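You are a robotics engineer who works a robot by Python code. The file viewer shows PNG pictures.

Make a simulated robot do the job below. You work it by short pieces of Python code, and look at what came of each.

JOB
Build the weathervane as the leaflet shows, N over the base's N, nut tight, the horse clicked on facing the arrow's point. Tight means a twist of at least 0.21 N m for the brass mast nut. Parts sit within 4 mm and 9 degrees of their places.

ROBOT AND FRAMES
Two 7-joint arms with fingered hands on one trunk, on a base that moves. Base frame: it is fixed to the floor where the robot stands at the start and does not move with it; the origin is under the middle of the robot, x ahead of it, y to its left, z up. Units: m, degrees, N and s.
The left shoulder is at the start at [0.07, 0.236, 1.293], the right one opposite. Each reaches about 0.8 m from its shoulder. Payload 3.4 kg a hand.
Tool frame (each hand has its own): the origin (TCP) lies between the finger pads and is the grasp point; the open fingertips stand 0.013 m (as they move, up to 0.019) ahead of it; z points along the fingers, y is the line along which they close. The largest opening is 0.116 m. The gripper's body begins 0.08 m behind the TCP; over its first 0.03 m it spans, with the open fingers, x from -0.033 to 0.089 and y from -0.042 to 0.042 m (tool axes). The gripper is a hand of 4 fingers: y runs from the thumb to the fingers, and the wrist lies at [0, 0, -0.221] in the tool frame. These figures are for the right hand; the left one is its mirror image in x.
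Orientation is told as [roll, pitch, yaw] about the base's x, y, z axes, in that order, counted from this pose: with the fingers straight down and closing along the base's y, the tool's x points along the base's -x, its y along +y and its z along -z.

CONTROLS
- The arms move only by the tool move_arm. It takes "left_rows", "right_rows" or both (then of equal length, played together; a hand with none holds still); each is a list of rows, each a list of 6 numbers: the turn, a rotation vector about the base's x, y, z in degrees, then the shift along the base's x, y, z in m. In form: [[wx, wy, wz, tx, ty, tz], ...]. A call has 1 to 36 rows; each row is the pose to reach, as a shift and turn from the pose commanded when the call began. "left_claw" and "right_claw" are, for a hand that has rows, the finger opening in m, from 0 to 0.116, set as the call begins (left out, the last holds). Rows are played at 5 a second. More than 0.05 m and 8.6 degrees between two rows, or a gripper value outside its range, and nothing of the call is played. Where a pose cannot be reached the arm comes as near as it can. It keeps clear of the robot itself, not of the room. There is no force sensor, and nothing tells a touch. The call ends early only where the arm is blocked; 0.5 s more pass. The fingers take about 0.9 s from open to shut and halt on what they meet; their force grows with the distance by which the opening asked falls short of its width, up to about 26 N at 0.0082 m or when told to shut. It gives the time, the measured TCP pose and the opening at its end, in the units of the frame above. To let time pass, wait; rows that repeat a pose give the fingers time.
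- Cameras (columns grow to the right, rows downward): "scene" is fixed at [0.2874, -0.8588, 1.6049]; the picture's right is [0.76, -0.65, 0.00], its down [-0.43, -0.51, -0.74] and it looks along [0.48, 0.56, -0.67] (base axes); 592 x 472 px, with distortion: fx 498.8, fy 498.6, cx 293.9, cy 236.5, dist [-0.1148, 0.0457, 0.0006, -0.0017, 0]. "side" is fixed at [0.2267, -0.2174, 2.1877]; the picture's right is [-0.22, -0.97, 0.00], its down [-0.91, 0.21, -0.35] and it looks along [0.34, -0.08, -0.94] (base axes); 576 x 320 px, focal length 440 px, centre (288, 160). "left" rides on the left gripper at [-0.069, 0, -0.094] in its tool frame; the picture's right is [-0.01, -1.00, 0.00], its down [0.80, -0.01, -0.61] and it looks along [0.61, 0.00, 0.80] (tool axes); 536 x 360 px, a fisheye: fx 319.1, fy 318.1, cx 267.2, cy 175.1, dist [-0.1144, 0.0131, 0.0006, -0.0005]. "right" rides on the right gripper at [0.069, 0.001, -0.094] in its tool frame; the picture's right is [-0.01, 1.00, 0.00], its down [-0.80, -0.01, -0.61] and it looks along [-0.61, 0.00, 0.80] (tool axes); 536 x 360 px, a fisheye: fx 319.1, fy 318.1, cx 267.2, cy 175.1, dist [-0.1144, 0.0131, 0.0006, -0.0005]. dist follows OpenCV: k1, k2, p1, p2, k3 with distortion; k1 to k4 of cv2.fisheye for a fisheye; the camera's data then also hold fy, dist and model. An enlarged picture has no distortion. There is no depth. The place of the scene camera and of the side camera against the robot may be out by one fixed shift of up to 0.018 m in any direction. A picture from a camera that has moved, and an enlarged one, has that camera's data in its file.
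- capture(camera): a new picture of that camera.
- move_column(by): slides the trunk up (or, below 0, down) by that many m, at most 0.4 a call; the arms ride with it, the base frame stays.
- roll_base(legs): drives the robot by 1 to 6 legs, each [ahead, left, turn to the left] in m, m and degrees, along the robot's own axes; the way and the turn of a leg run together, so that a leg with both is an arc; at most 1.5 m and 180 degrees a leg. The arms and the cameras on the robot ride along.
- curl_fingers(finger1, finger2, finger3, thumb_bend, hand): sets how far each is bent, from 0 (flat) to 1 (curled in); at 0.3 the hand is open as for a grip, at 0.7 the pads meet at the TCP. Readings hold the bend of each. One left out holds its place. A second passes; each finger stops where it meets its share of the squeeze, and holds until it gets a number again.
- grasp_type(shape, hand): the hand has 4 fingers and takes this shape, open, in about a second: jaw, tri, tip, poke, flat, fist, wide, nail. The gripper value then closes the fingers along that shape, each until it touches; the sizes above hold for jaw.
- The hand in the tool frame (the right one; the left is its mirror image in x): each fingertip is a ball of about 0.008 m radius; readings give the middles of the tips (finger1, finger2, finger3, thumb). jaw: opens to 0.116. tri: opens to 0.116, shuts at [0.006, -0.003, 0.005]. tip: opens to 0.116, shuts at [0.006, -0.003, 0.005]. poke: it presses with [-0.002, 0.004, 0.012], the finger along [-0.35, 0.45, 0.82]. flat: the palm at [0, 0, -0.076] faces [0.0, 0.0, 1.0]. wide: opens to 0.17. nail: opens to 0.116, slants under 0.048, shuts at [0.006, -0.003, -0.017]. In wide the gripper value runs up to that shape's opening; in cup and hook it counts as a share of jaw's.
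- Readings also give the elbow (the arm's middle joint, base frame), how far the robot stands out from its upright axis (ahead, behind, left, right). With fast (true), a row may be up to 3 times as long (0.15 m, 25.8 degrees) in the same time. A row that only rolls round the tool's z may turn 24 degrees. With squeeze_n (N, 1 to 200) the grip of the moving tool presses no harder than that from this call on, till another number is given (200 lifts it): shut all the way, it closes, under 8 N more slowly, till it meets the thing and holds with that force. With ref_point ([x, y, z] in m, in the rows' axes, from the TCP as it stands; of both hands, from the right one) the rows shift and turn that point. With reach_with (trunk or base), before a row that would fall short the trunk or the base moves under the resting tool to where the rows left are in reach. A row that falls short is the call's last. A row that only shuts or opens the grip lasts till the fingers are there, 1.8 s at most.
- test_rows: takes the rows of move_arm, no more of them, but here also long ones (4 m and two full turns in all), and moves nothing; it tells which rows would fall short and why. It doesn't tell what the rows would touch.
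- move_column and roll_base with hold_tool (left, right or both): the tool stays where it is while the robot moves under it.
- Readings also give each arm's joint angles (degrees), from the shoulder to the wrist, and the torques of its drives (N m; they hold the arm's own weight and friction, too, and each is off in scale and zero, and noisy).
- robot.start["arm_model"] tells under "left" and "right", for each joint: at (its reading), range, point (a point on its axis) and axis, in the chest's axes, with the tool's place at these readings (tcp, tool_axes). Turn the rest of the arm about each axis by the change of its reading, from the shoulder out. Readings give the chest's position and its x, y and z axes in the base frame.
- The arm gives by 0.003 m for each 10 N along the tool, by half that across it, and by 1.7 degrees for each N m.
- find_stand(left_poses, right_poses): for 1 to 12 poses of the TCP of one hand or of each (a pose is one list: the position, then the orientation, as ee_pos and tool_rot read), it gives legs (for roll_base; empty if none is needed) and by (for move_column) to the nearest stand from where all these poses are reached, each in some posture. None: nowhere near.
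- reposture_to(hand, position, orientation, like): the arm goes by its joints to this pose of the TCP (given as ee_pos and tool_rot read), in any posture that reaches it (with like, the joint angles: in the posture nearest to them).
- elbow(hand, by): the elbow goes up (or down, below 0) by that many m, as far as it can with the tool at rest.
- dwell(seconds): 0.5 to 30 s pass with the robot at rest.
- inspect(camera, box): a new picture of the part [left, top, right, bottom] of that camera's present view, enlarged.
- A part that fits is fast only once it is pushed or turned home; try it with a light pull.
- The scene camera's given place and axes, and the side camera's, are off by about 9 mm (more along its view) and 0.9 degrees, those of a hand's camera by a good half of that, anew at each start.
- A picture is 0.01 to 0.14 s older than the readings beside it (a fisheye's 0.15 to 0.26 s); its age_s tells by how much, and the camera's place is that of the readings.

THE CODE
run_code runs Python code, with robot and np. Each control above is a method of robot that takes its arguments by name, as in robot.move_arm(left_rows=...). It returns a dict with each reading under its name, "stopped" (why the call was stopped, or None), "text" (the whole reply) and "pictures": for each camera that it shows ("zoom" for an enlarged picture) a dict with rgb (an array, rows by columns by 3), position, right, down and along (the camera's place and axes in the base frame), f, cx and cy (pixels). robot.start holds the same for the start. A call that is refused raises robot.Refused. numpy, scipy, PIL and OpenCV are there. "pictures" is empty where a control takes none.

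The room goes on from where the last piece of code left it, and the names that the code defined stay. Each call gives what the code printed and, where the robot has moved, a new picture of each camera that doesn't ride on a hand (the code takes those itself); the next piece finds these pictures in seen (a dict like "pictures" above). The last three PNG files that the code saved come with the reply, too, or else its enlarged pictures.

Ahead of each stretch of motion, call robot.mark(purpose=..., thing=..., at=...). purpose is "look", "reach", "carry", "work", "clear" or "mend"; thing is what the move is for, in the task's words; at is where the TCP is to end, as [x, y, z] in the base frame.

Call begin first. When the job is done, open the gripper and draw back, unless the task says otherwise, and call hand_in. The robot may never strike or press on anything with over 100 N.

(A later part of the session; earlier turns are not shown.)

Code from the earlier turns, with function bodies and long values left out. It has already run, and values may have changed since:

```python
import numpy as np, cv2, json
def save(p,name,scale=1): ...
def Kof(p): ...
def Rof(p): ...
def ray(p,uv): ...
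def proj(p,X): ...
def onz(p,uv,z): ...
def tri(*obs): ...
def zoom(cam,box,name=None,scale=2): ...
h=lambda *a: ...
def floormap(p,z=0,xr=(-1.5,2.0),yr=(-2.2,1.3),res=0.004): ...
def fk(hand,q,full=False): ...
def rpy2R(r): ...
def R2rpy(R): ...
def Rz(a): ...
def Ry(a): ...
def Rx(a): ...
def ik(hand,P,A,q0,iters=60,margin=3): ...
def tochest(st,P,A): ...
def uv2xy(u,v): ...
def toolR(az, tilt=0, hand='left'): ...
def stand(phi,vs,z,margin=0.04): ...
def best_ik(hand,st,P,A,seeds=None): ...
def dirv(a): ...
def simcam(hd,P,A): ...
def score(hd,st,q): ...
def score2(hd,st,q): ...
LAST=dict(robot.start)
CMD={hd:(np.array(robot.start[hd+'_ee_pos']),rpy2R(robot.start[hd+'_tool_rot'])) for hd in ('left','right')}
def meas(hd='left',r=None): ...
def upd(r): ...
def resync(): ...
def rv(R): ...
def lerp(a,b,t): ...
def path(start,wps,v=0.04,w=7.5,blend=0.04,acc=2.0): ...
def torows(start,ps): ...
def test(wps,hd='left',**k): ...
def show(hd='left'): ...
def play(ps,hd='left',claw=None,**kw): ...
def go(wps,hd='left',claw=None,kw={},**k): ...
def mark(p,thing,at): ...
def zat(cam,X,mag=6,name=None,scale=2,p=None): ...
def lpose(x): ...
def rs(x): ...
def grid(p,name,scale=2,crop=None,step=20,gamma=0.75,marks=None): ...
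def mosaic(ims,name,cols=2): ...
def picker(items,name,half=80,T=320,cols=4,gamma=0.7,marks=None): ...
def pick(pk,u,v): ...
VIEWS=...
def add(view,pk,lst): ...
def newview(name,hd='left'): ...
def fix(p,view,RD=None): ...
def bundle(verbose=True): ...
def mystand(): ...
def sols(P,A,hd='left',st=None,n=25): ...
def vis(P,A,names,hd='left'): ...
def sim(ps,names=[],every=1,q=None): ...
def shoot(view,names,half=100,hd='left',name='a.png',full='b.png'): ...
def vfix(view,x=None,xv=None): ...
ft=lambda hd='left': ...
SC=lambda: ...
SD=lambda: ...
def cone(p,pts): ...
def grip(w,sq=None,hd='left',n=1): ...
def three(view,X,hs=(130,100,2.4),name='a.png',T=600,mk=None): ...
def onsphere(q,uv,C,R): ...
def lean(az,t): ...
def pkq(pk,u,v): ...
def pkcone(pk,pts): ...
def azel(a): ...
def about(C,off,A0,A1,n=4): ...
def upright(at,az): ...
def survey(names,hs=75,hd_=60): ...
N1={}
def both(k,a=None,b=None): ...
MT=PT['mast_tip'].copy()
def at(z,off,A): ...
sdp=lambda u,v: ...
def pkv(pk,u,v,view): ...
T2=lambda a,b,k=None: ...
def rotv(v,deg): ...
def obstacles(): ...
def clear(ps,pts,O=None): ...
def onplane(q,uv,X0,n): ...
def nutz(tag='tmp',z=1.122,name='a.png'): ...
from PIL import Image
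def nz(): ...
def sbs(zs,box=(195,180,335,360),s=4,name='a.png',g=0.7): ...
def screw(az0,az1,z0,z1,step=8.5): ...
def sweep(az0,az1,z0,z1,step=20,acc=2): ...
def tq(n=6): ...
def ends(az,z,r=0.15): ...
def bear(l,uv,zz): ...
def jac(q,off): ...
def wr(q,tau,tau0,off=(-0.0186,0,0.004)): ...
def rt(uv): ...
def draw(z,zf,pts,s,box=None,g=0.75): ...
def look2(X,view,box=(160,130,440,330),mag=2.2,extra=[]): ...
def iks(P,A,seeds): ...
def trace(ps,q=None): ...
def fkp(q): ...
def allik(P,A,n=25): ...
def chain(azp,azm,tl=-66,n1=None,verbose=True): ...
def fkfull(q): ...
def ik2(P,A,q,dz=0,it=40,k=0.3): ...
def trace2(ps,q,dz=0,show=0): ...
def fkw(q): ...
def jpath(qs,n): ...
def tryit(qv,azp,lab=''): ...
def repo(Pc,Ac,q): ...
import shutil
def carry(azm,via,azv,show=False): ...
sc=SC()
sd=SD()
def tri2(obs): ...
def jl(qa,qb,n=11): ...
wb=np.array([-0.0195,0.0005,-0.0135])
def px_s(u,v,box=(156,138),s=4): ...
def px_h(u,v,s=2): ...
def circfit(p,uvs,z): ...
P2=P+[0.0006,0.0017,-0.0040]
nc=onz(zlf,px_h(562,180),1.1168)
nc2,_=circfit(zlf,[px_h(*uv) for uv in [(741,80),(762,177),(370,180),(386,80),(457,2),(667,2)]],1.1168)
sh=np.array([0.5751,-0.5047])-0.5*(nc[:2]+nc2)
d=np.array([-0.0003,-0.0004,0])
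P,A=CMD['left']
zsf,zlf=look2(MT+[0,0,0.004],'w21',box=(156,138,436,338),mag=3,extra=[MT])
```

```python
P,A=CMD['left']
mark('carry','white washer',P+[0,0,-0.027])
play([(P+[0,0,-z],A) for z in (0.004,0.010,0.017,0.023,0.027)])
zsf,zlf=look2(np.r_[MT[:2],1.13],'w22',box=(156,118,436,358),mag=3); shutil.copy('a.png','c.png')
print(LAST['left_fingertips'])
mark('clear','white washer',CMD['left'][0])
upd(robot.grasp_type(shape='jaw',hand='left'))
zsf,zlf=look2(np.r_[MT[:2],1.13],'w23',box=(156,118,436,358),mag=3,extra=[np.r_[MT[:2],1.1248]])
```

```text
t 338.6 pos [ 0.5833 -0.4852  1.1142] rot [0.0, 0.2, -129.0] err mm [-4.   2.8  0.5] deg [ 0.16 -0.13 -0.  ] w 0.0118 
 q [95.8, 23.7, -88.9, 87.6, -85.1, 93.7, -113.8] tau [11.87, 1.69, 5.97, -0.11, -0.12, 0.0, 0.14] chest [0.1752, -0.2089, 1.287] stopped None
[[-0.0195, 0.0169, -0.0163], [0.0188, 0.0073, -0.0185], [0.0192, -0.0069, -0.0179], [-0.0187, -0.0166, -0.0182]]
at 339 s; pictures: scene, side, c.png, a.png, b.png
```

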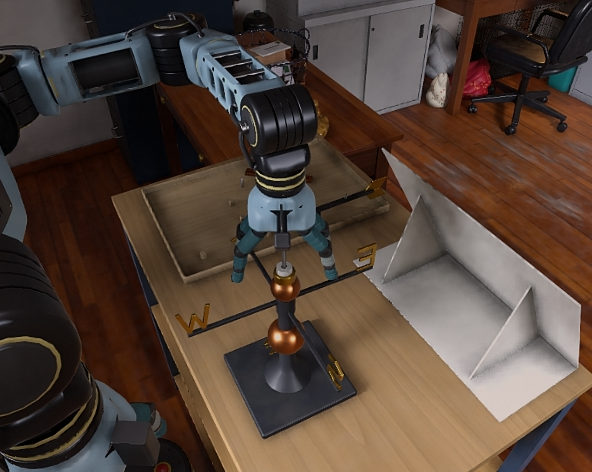

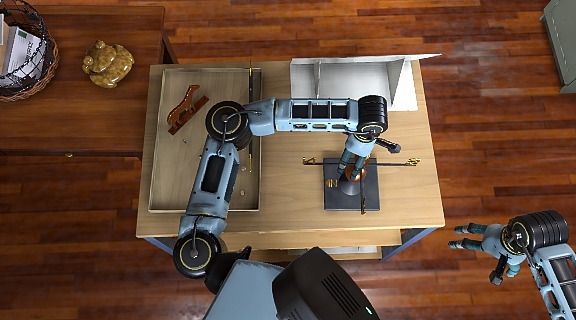

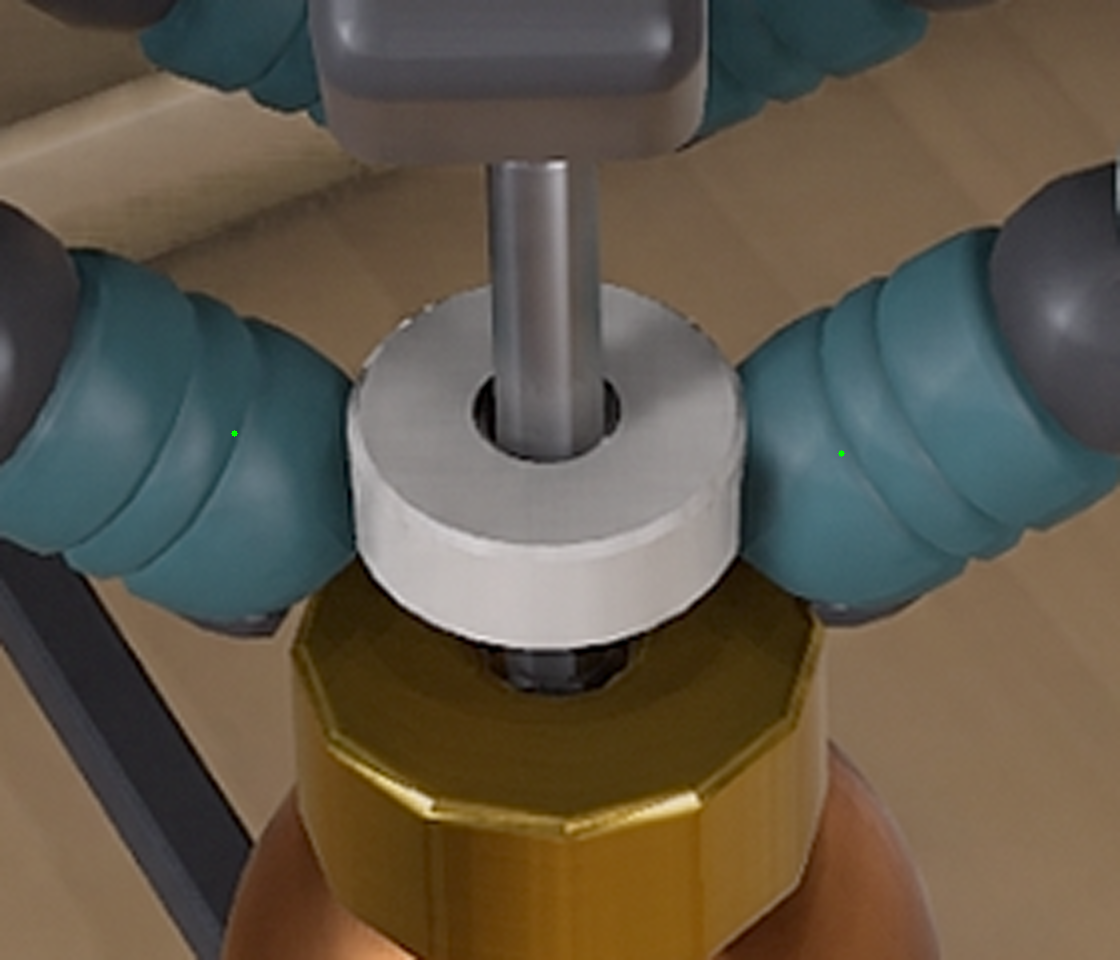

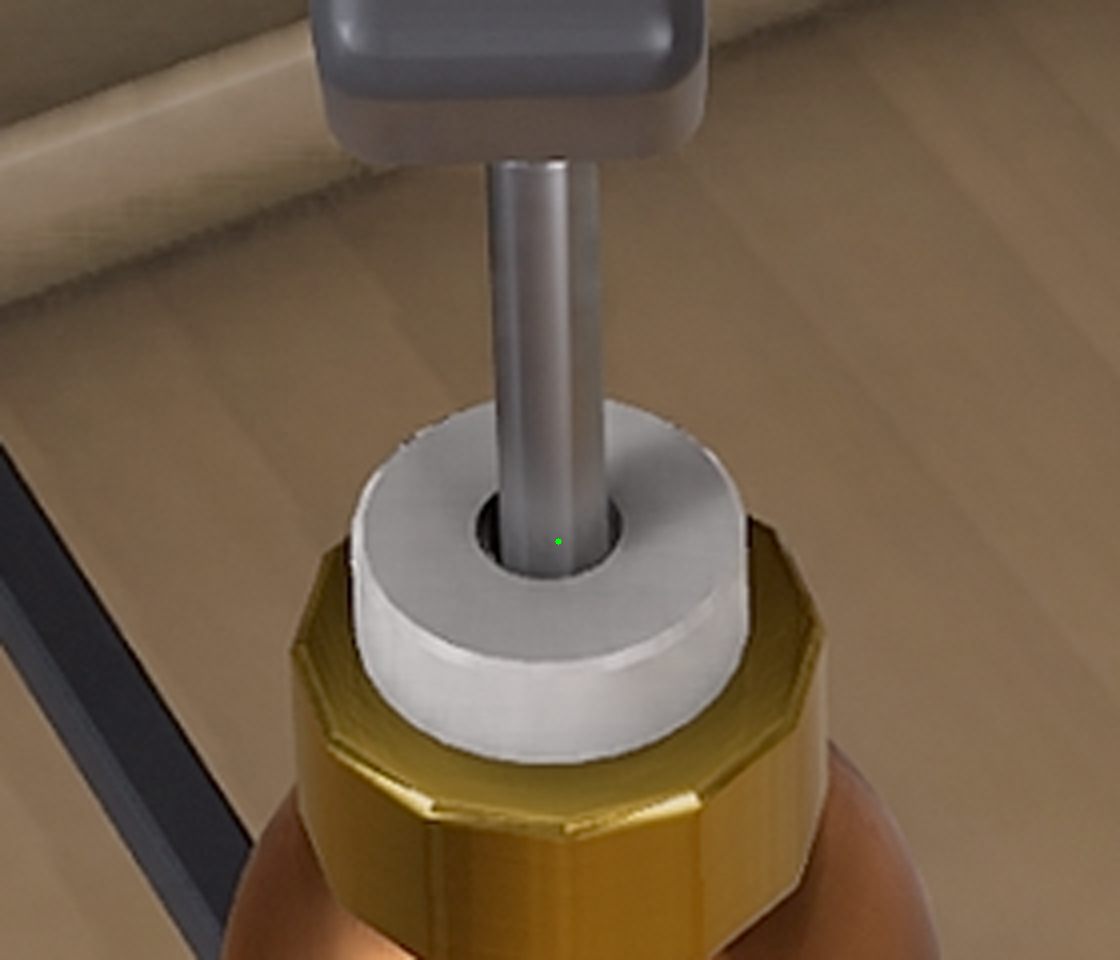

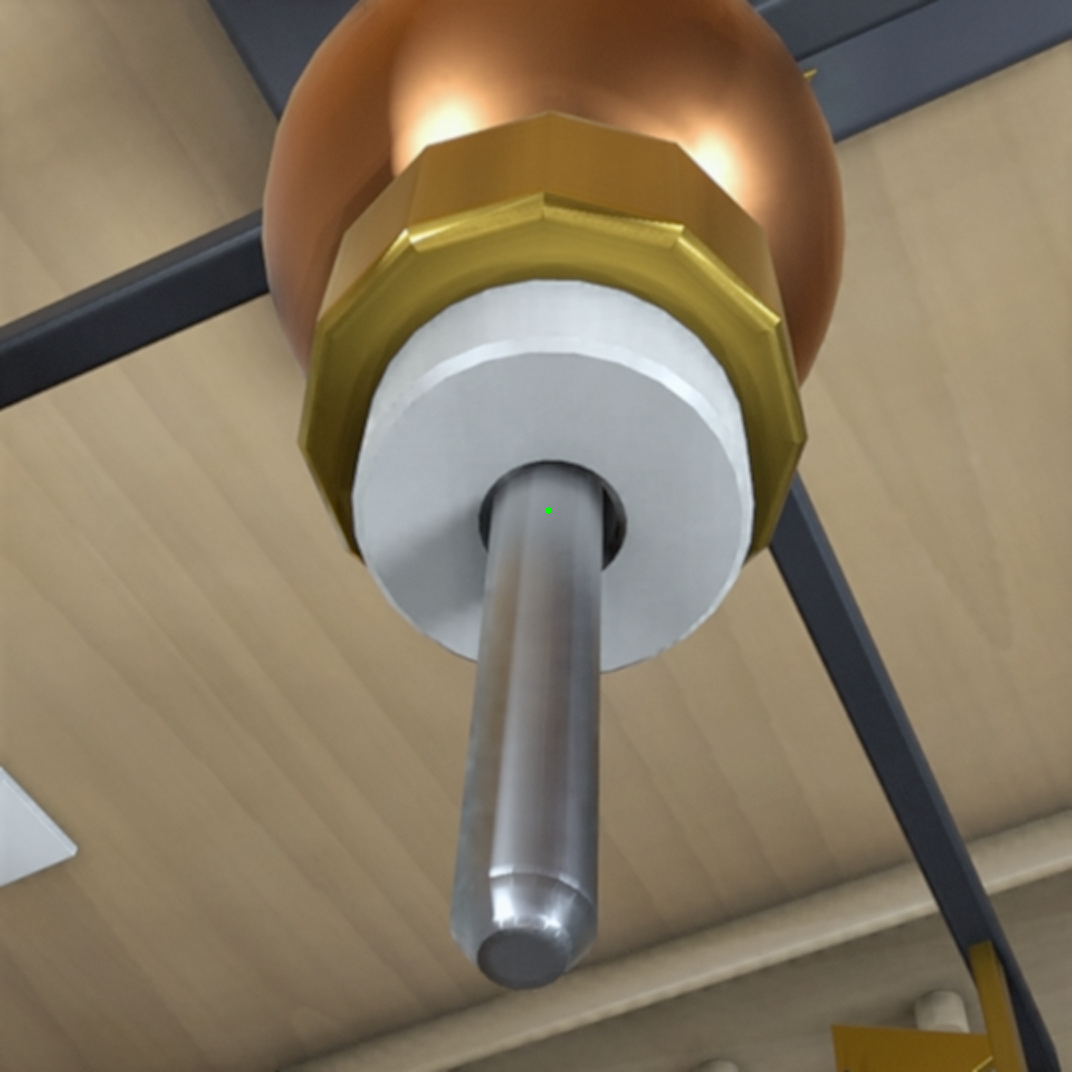

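```python
H0=0.5*(np.array(N1['apin1'])+np.array(N1['apin2'])); print(H0)
za=fix(zat('scene',H0-[0,0,0.02],4,p=sc),'scene'); zb=fix(zat('side',H0+[0.05,0,-0.02],2.5,p=sd),'side')
Image.fromarray(draw(za,za,[N1['apin1'],N1['apin2'],H0],2)).save('a.png')
Image.fromarray(draw(zb,zb,[N1['apin1'],N1['apin2'],H0],2)).save('b.png')
```

```text
[ 0.8707 -0.2484  0.9221]
at 339 s; pictures: a.png, b.png
```

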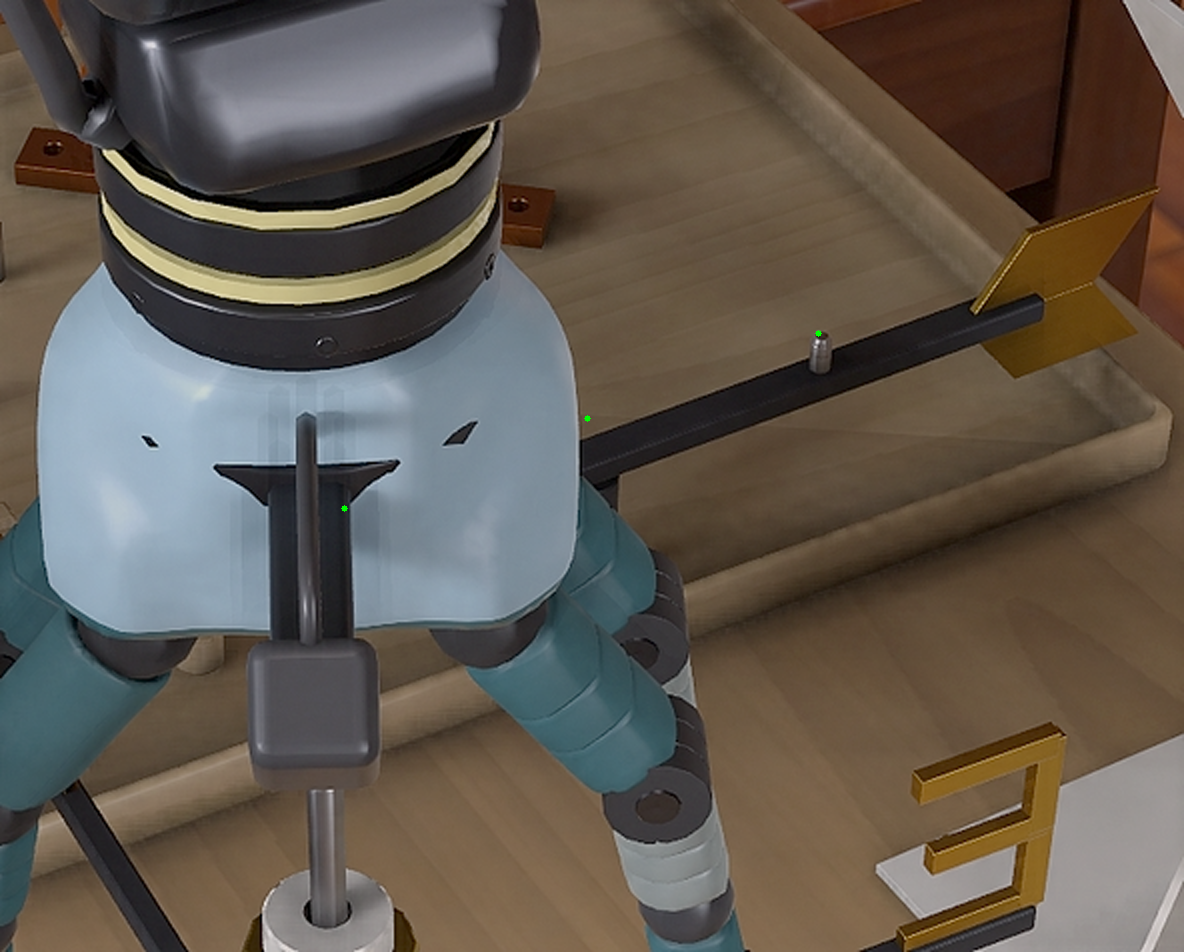

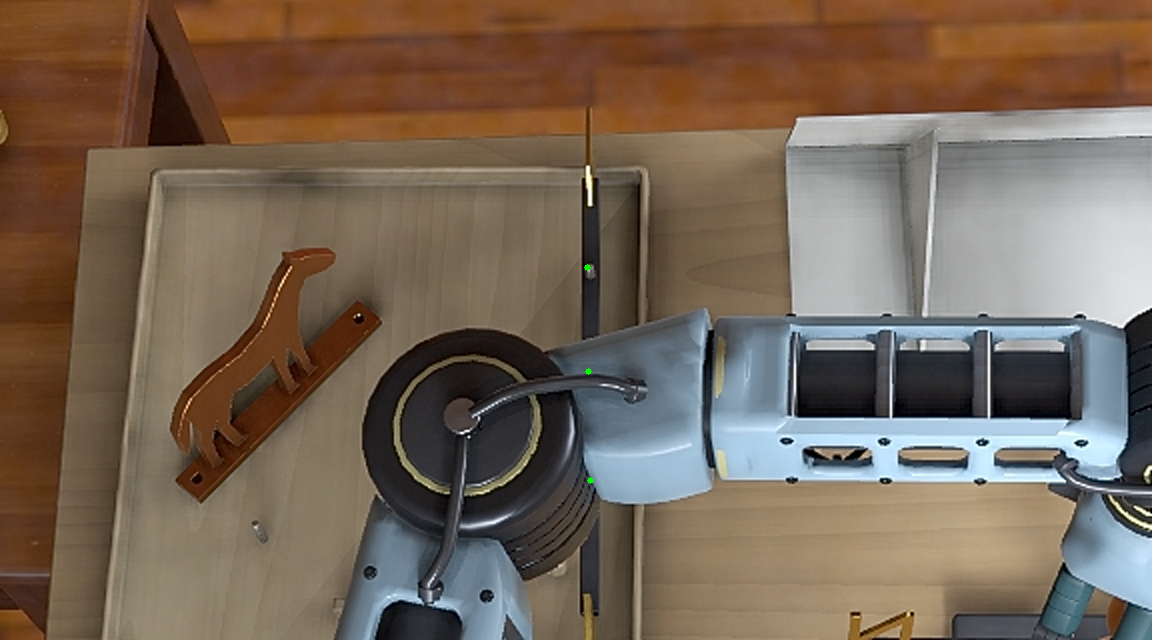

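```python
P,A=CMD['left']
Aa=toolR(-10.7,0); Ph=np.r_[H0[:2],0.975]
wps=[(P+[0,0,0.075],A,0.035,0.02),(np.r_[0.76,-0.30,1.16],toolR(-60,0)),(Ph+[-0.005,0,0.06],Aa),(Ph,Aa,0.03)]
ps=test(wps,w=8.4)
print([np.round(p[0],3).tolist() for p in ps[::2]])
mark('reach','arrow',Ph)
play(ps,claw=0.05,squeeze_n=200)
sc=SC(); sd=SD()
za=fix(zat('scene',H0-[0,0,0.02],6,p=sc),'scene')
Image.fromarray(draw(za,za,[N1['apin1'],N1['apin2'],H0],2)).save('a.png')
newview('a1'); pf=fix(VIEWS['a1']['pic'],'a1')
Image.fromarray(draw(pf,pf,[N1['apin1'],N1['apin2'],H0],2.4)).save('b.png')
```

```text
20 rows: every row is in reach
left fingertips at the last pose, as now bent (base frame): [[0.898, -0.186, 0.97], [0.86, -0.183, 0.969], [0.838, -0.301, 0.969], [0.874, -0.311, 0.97]]
[[0.587, -0.488, 1.122], [0.59, -0.485, 1.182], [0.631, -0.441, 1.181], [0.672, -0.396, 1.175], [0.713, -0.351, 1.168], [0.754, -0.309, 1.157], [0.79, -0.285, 1.124], [0.826, -0.268, 1.082], [0.86, -0.251, 1.034], [0.87, -0.248, 0.982]]
t 344.8 pos [ 0.8675 -0.2451  0.9737] rot [0.2, -0.1, -11.0] err mm [-3.2  3.3 -1.3] deg [ 0.18 -0.14 -0.3 ] w 0.0493 
 q [82.1, 55.1, -95.1, 64.0, -89.2, 77.5, -50.8] tau [11.71, 1.74, 5.22, 0.14, -0.09, 0.05, 0.17] chest [0.175, -0.2075, 1.2887] stopped None
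at 345 s; pictures: scene, side, a.png, b.png
```

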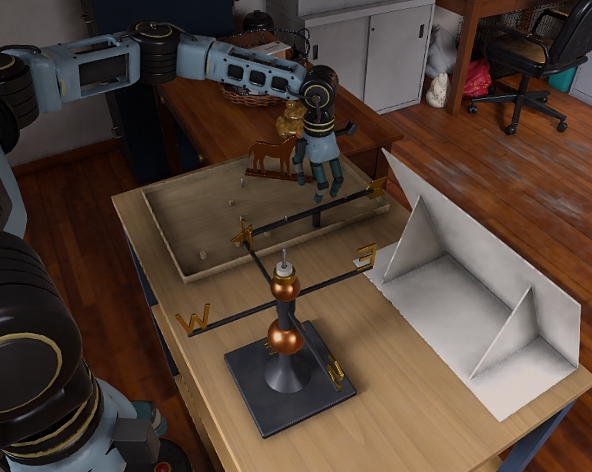

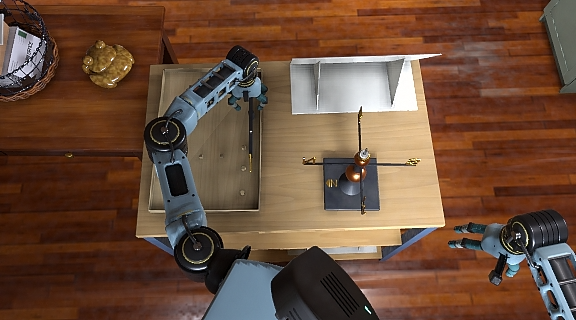

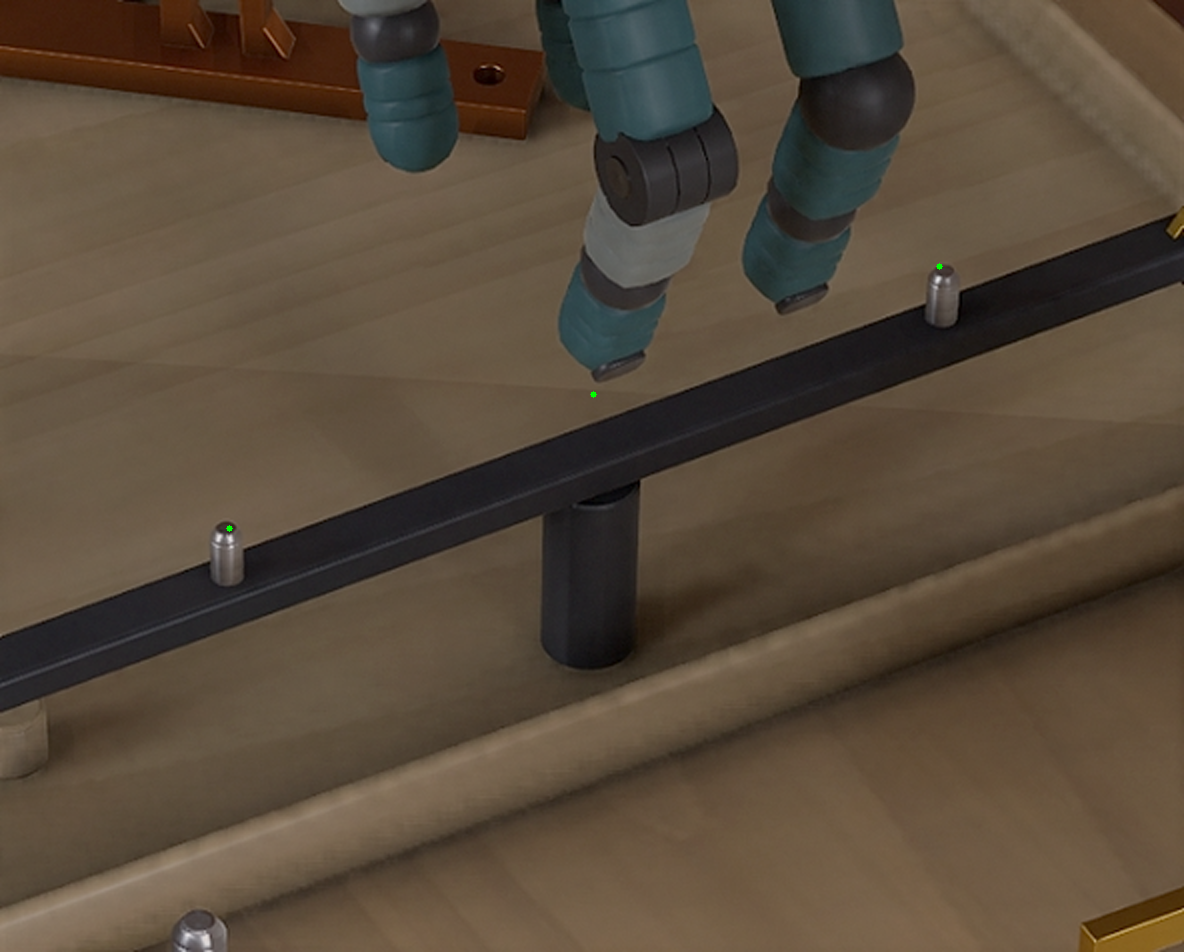

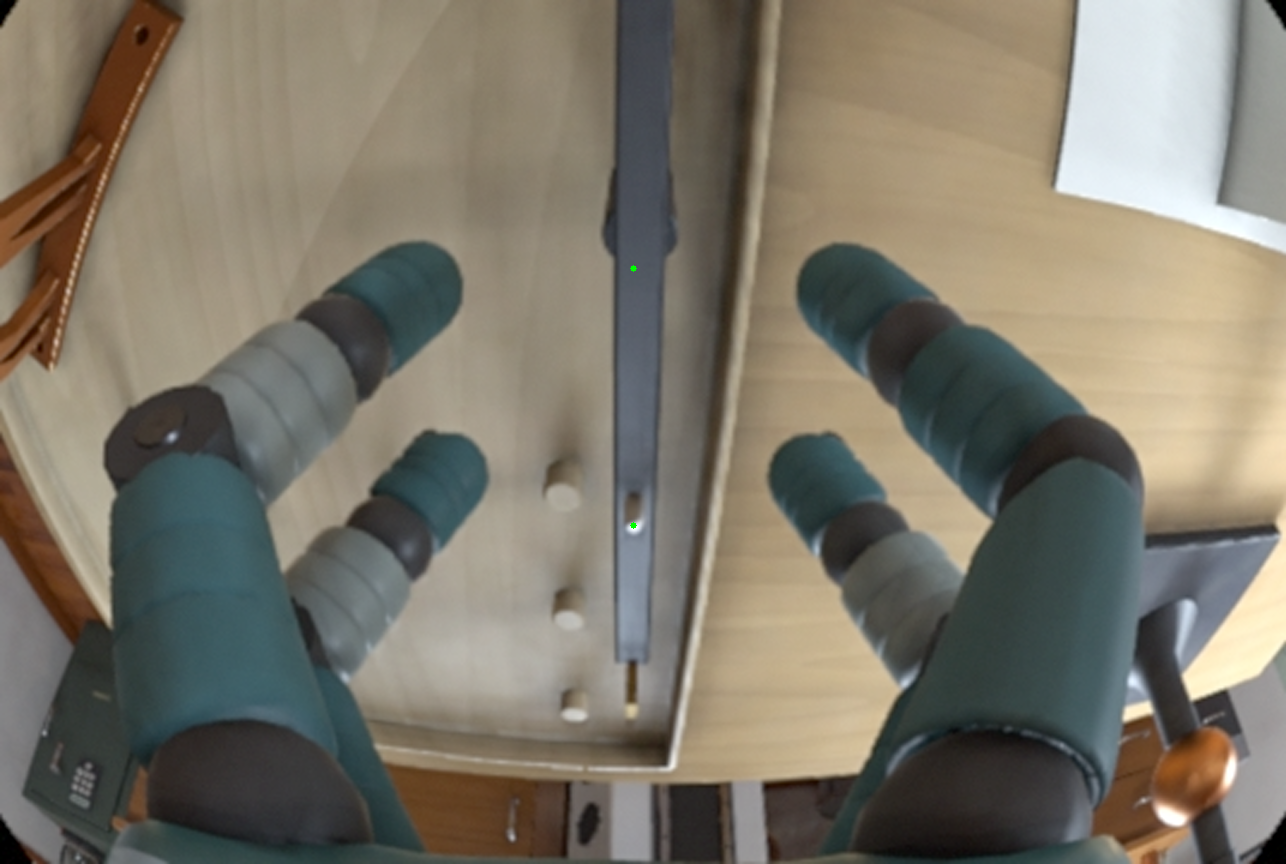

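```python
Hb=onz(za,px_h(588,640),0.8625); print('hub foot',Hb,'d',np.linalg.norm(onz(za,px_h(541,640),0.8625)-onz(za,px_h(635,640),0.8625)))
p1=onz(za,px_h(226,527),0.922); p2=onz(za,px_h(943,270),0.922); print(p1,p2,np.linalg.norm(p1-p2),np.degrees(np.arctan2(*(p2-p1)[1::-1])),(p1+p2)/2)
zl=fix(zat('left',H0-[0,0,0.012],2.2,p=pf),'a1')
Image.fromarray(draw(zl,zl,[Hb,np.r_[Hb[:2],0.902],np.r_[Hb[:2],0.912]],2,g=0.6)).save('b.png')
u=(p2-p1)/np.linalg.norm(p2-p1); v=np.cross([0,0,1],u)
pts=[np.r_[Hb[:2],z]+s*u+t*v for z in (0.902,0.910,) for s in (-0.03,0.03) for t in (-0.0058,)]+[np.r_[Hb[:2],0.910]+s*u+0.0058*v for s in (-0.03,0.03)]
Image.fromarray(draw(za,za,pts,5,(190,180,400,350),g=0.5)).save('a.png')
```

```text
hub foot [ 0.871  -0.2483  0.8625] d 0.01776849614105414
[ 0.7961 -0.2335  0.922 ] [ 0.9449 -0.2638  0.922 ] 0.15181572296185605 -11.521748351261042 [ 0.8705 -0.2486  0.922 ]
at 345 s; pictures: b.png, a.png
```

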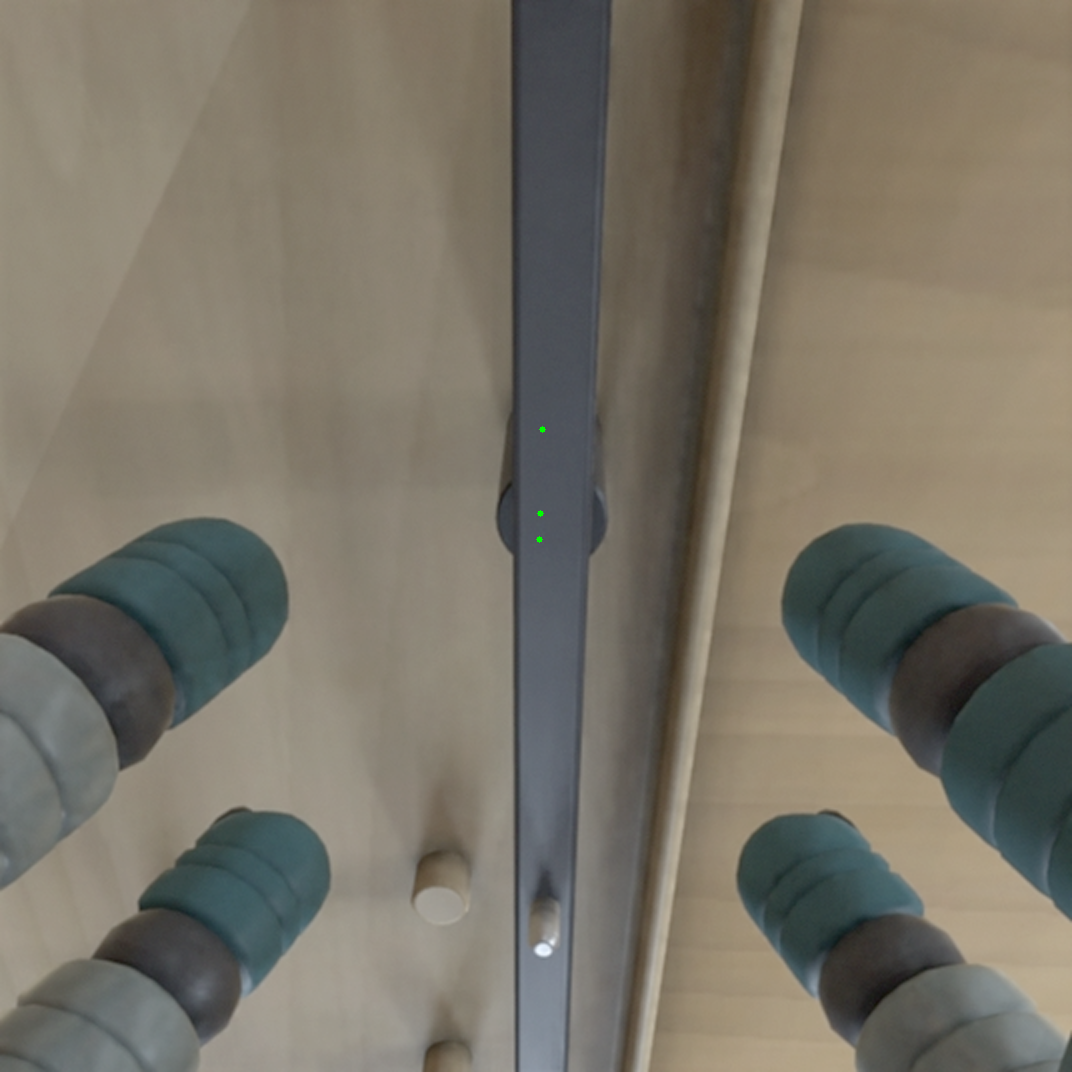

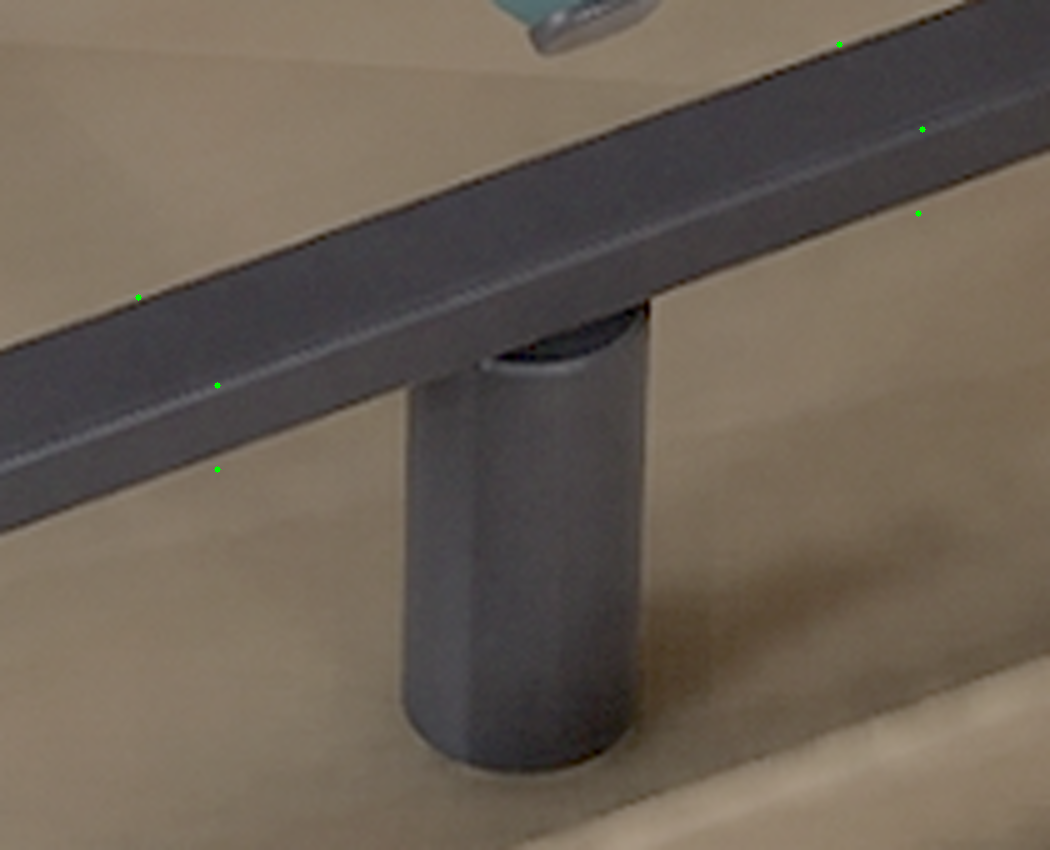

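```python
Hh=onz(zl,px_h(552,517),0.903); print(Hh)
Hc=0.35*np.r_[0.8708,-0.2485]+0.65*Hh[:2]
Aa=toolR(-11.5,0); Pg=np.r_[Hc,0.9115]
ps=test([(Pg+[0,0,0.02],Aa,0.025,0.005),(Pg,Aa,0.01)])
mark('reach','arrow',Pg)
play(ps,claw=0.028)
print(LAST['left_fingertips'])
zsf,zlf=look2(np.r_[Hc,0.905],'a2',mag=2.2,extra=[np.r_[Hc,0.9105]])
```

```text
[ 0.8705 -0.2501  0.903 ]
6 rows: every row is in reach
left fingertips at the last pose, as now bent (base frame): [[0.893, -0.218, 0.906], [0.855, -0.21, 0.906], [0.842, -0.275, 0.906], [0.879, -0.283, 0.906]]
t 346.4 pos [ 0.8672 -0.2473  0.912 ] rot [0.2, -0.1, -11.3] err mm [-3.4  2.2  0.5] deg [ 0.18 -0.14  0.2 ] w 0.0282 
 q [75.0, 50.6, -95.5, 56.9, -88.8, 70.4, -53.7] tau [11.17, 3.49, 4.49, 0.03, -0.16, 0.0, 0.15] chest [0.1751, -0.2076, 1.2887] stopped None
[[-0.0192, 0.0227, 0.0054], [0.0194, 0.0222, 0.0051], [0.019, -0.0221, 0.0043], [-0.0188, -0.0219, 0.0051]]
at 346 s; pictures: scene, side, a.png, b.png
```

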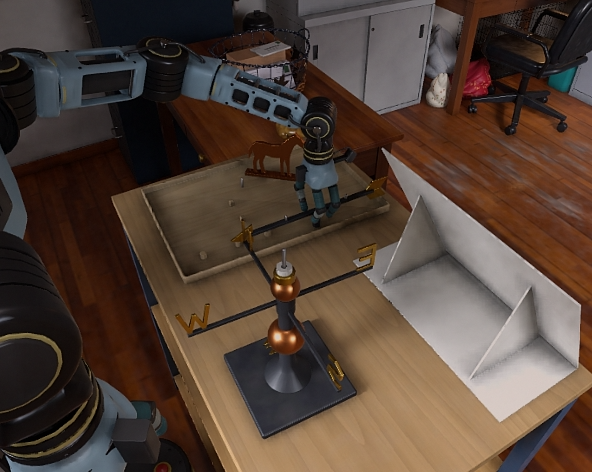

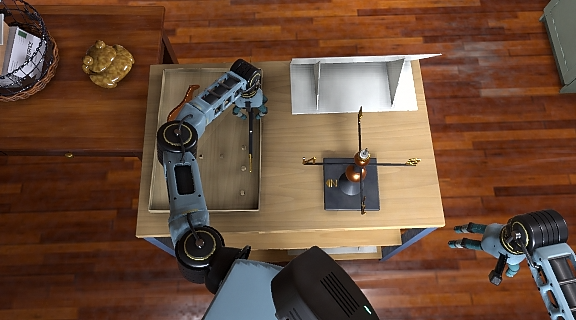

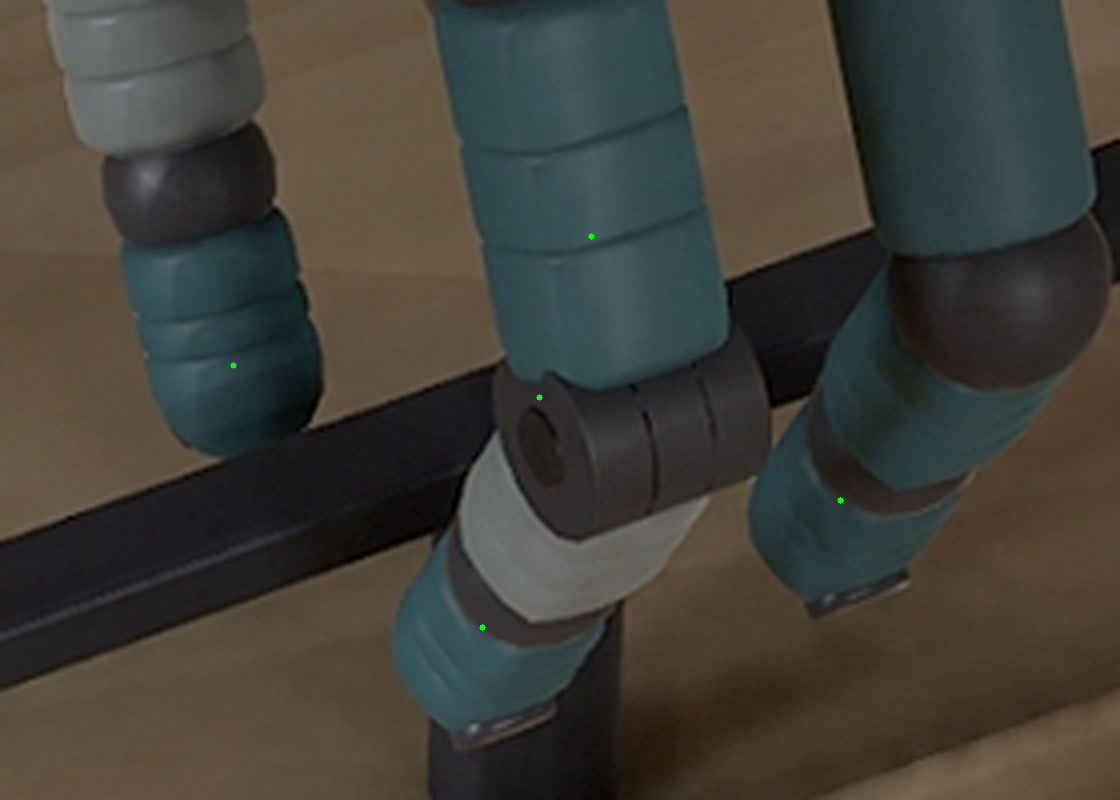

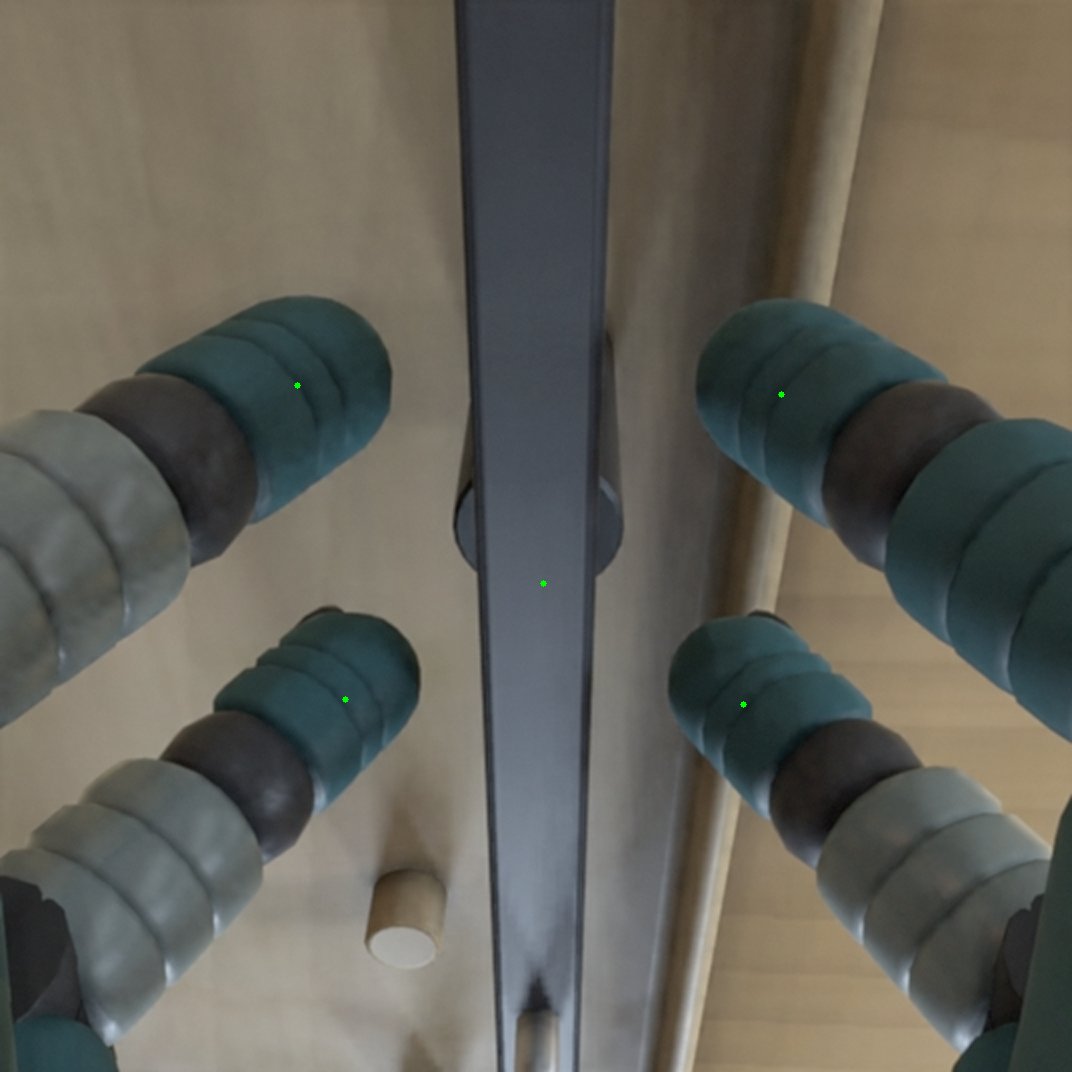

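```python
grip(0.0,16)
P,A=CMD['left']
Hgrip=A.T@(np.r_[0.8708,-0.2487,0.8625]-P); print(Hgrip)
mark('carry','arrow',P+[0,0,0.06])
play(path(CMD['left'],[(P+[0,0,0.06],A,0.02)]))
print(LAST['left_fingertips'])
P,A=CMD['left']
pins=[A.T@(x-Pg) for x in (p1,p2)]
za=fix(zat('scene',P-[0,0,0.02],6,p=sc),'scene')
Image.fromarray(draw(za,za,[P+A@x for x in pins]+[P+A@Hgrip],2)).save('a.png')
newview('a3'); pf=fix(VIEWS['a3']['pic'],'a3')
zl=fix(zat('left',P-[0,0,0.007],2.2,p=pf),'a3')
Image.fromarray(draw(zl,zl,[P+A@Hgrip],2,g=0.6)).save('b.png')
```

```text
t 347.9 pos [ 0.8673 -0.2464  0.9115] rot [0.2, -0.1, -11.3] err mm [-3.3  3.1  0. ] deg [ 0.18 -0.14  0.2 ] w 0.0092 
 q [75.0, 50.6, -95.5, 56.9, -88.9, 70.4, -53.6] tau [11.7, 2.53, 4.89, -0.38, -0.08, -0.01, 0.16] chest [0.1754, -0.2075, 1.2887] stopped None
[[-0.0185, 0.0122, 0.0044], [0.0196, 0.0107, 0.0036], [0.0187, -0.0106, 0.0042], [-0.0193, -0.0112, 0.0033]] [0.68, 0.68, 0.68, 0.67]
[-0.      0.0008  0.049 ]
t 349.8 pos [ 0.8677 -0.2468  0.9707] rot [0.2, -0.1, -11.3] err mm [-2.9  2.7 -0.8] deg [ 0.18 -0.14  0.2 ] w 0.0092 
 q [81.2, 54.9, -94.0, 63.7, -89.8, 77.6, -51.2] tau [11.91, 2.87, 5.56, 0.21, -0.07, 0.08, 0.1] chest [0.1753, -0.2075, 1.2887] stopped None
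[[-0.0185, 0.0122, 0.0044], [0.0196, 0.0107, 0.0036], [0.0187, -0.0106, 0.0042], [-0.0193, -0.0112, 0.0033]]
at 350 s; pictures: scene, side, a.png, b.png
```

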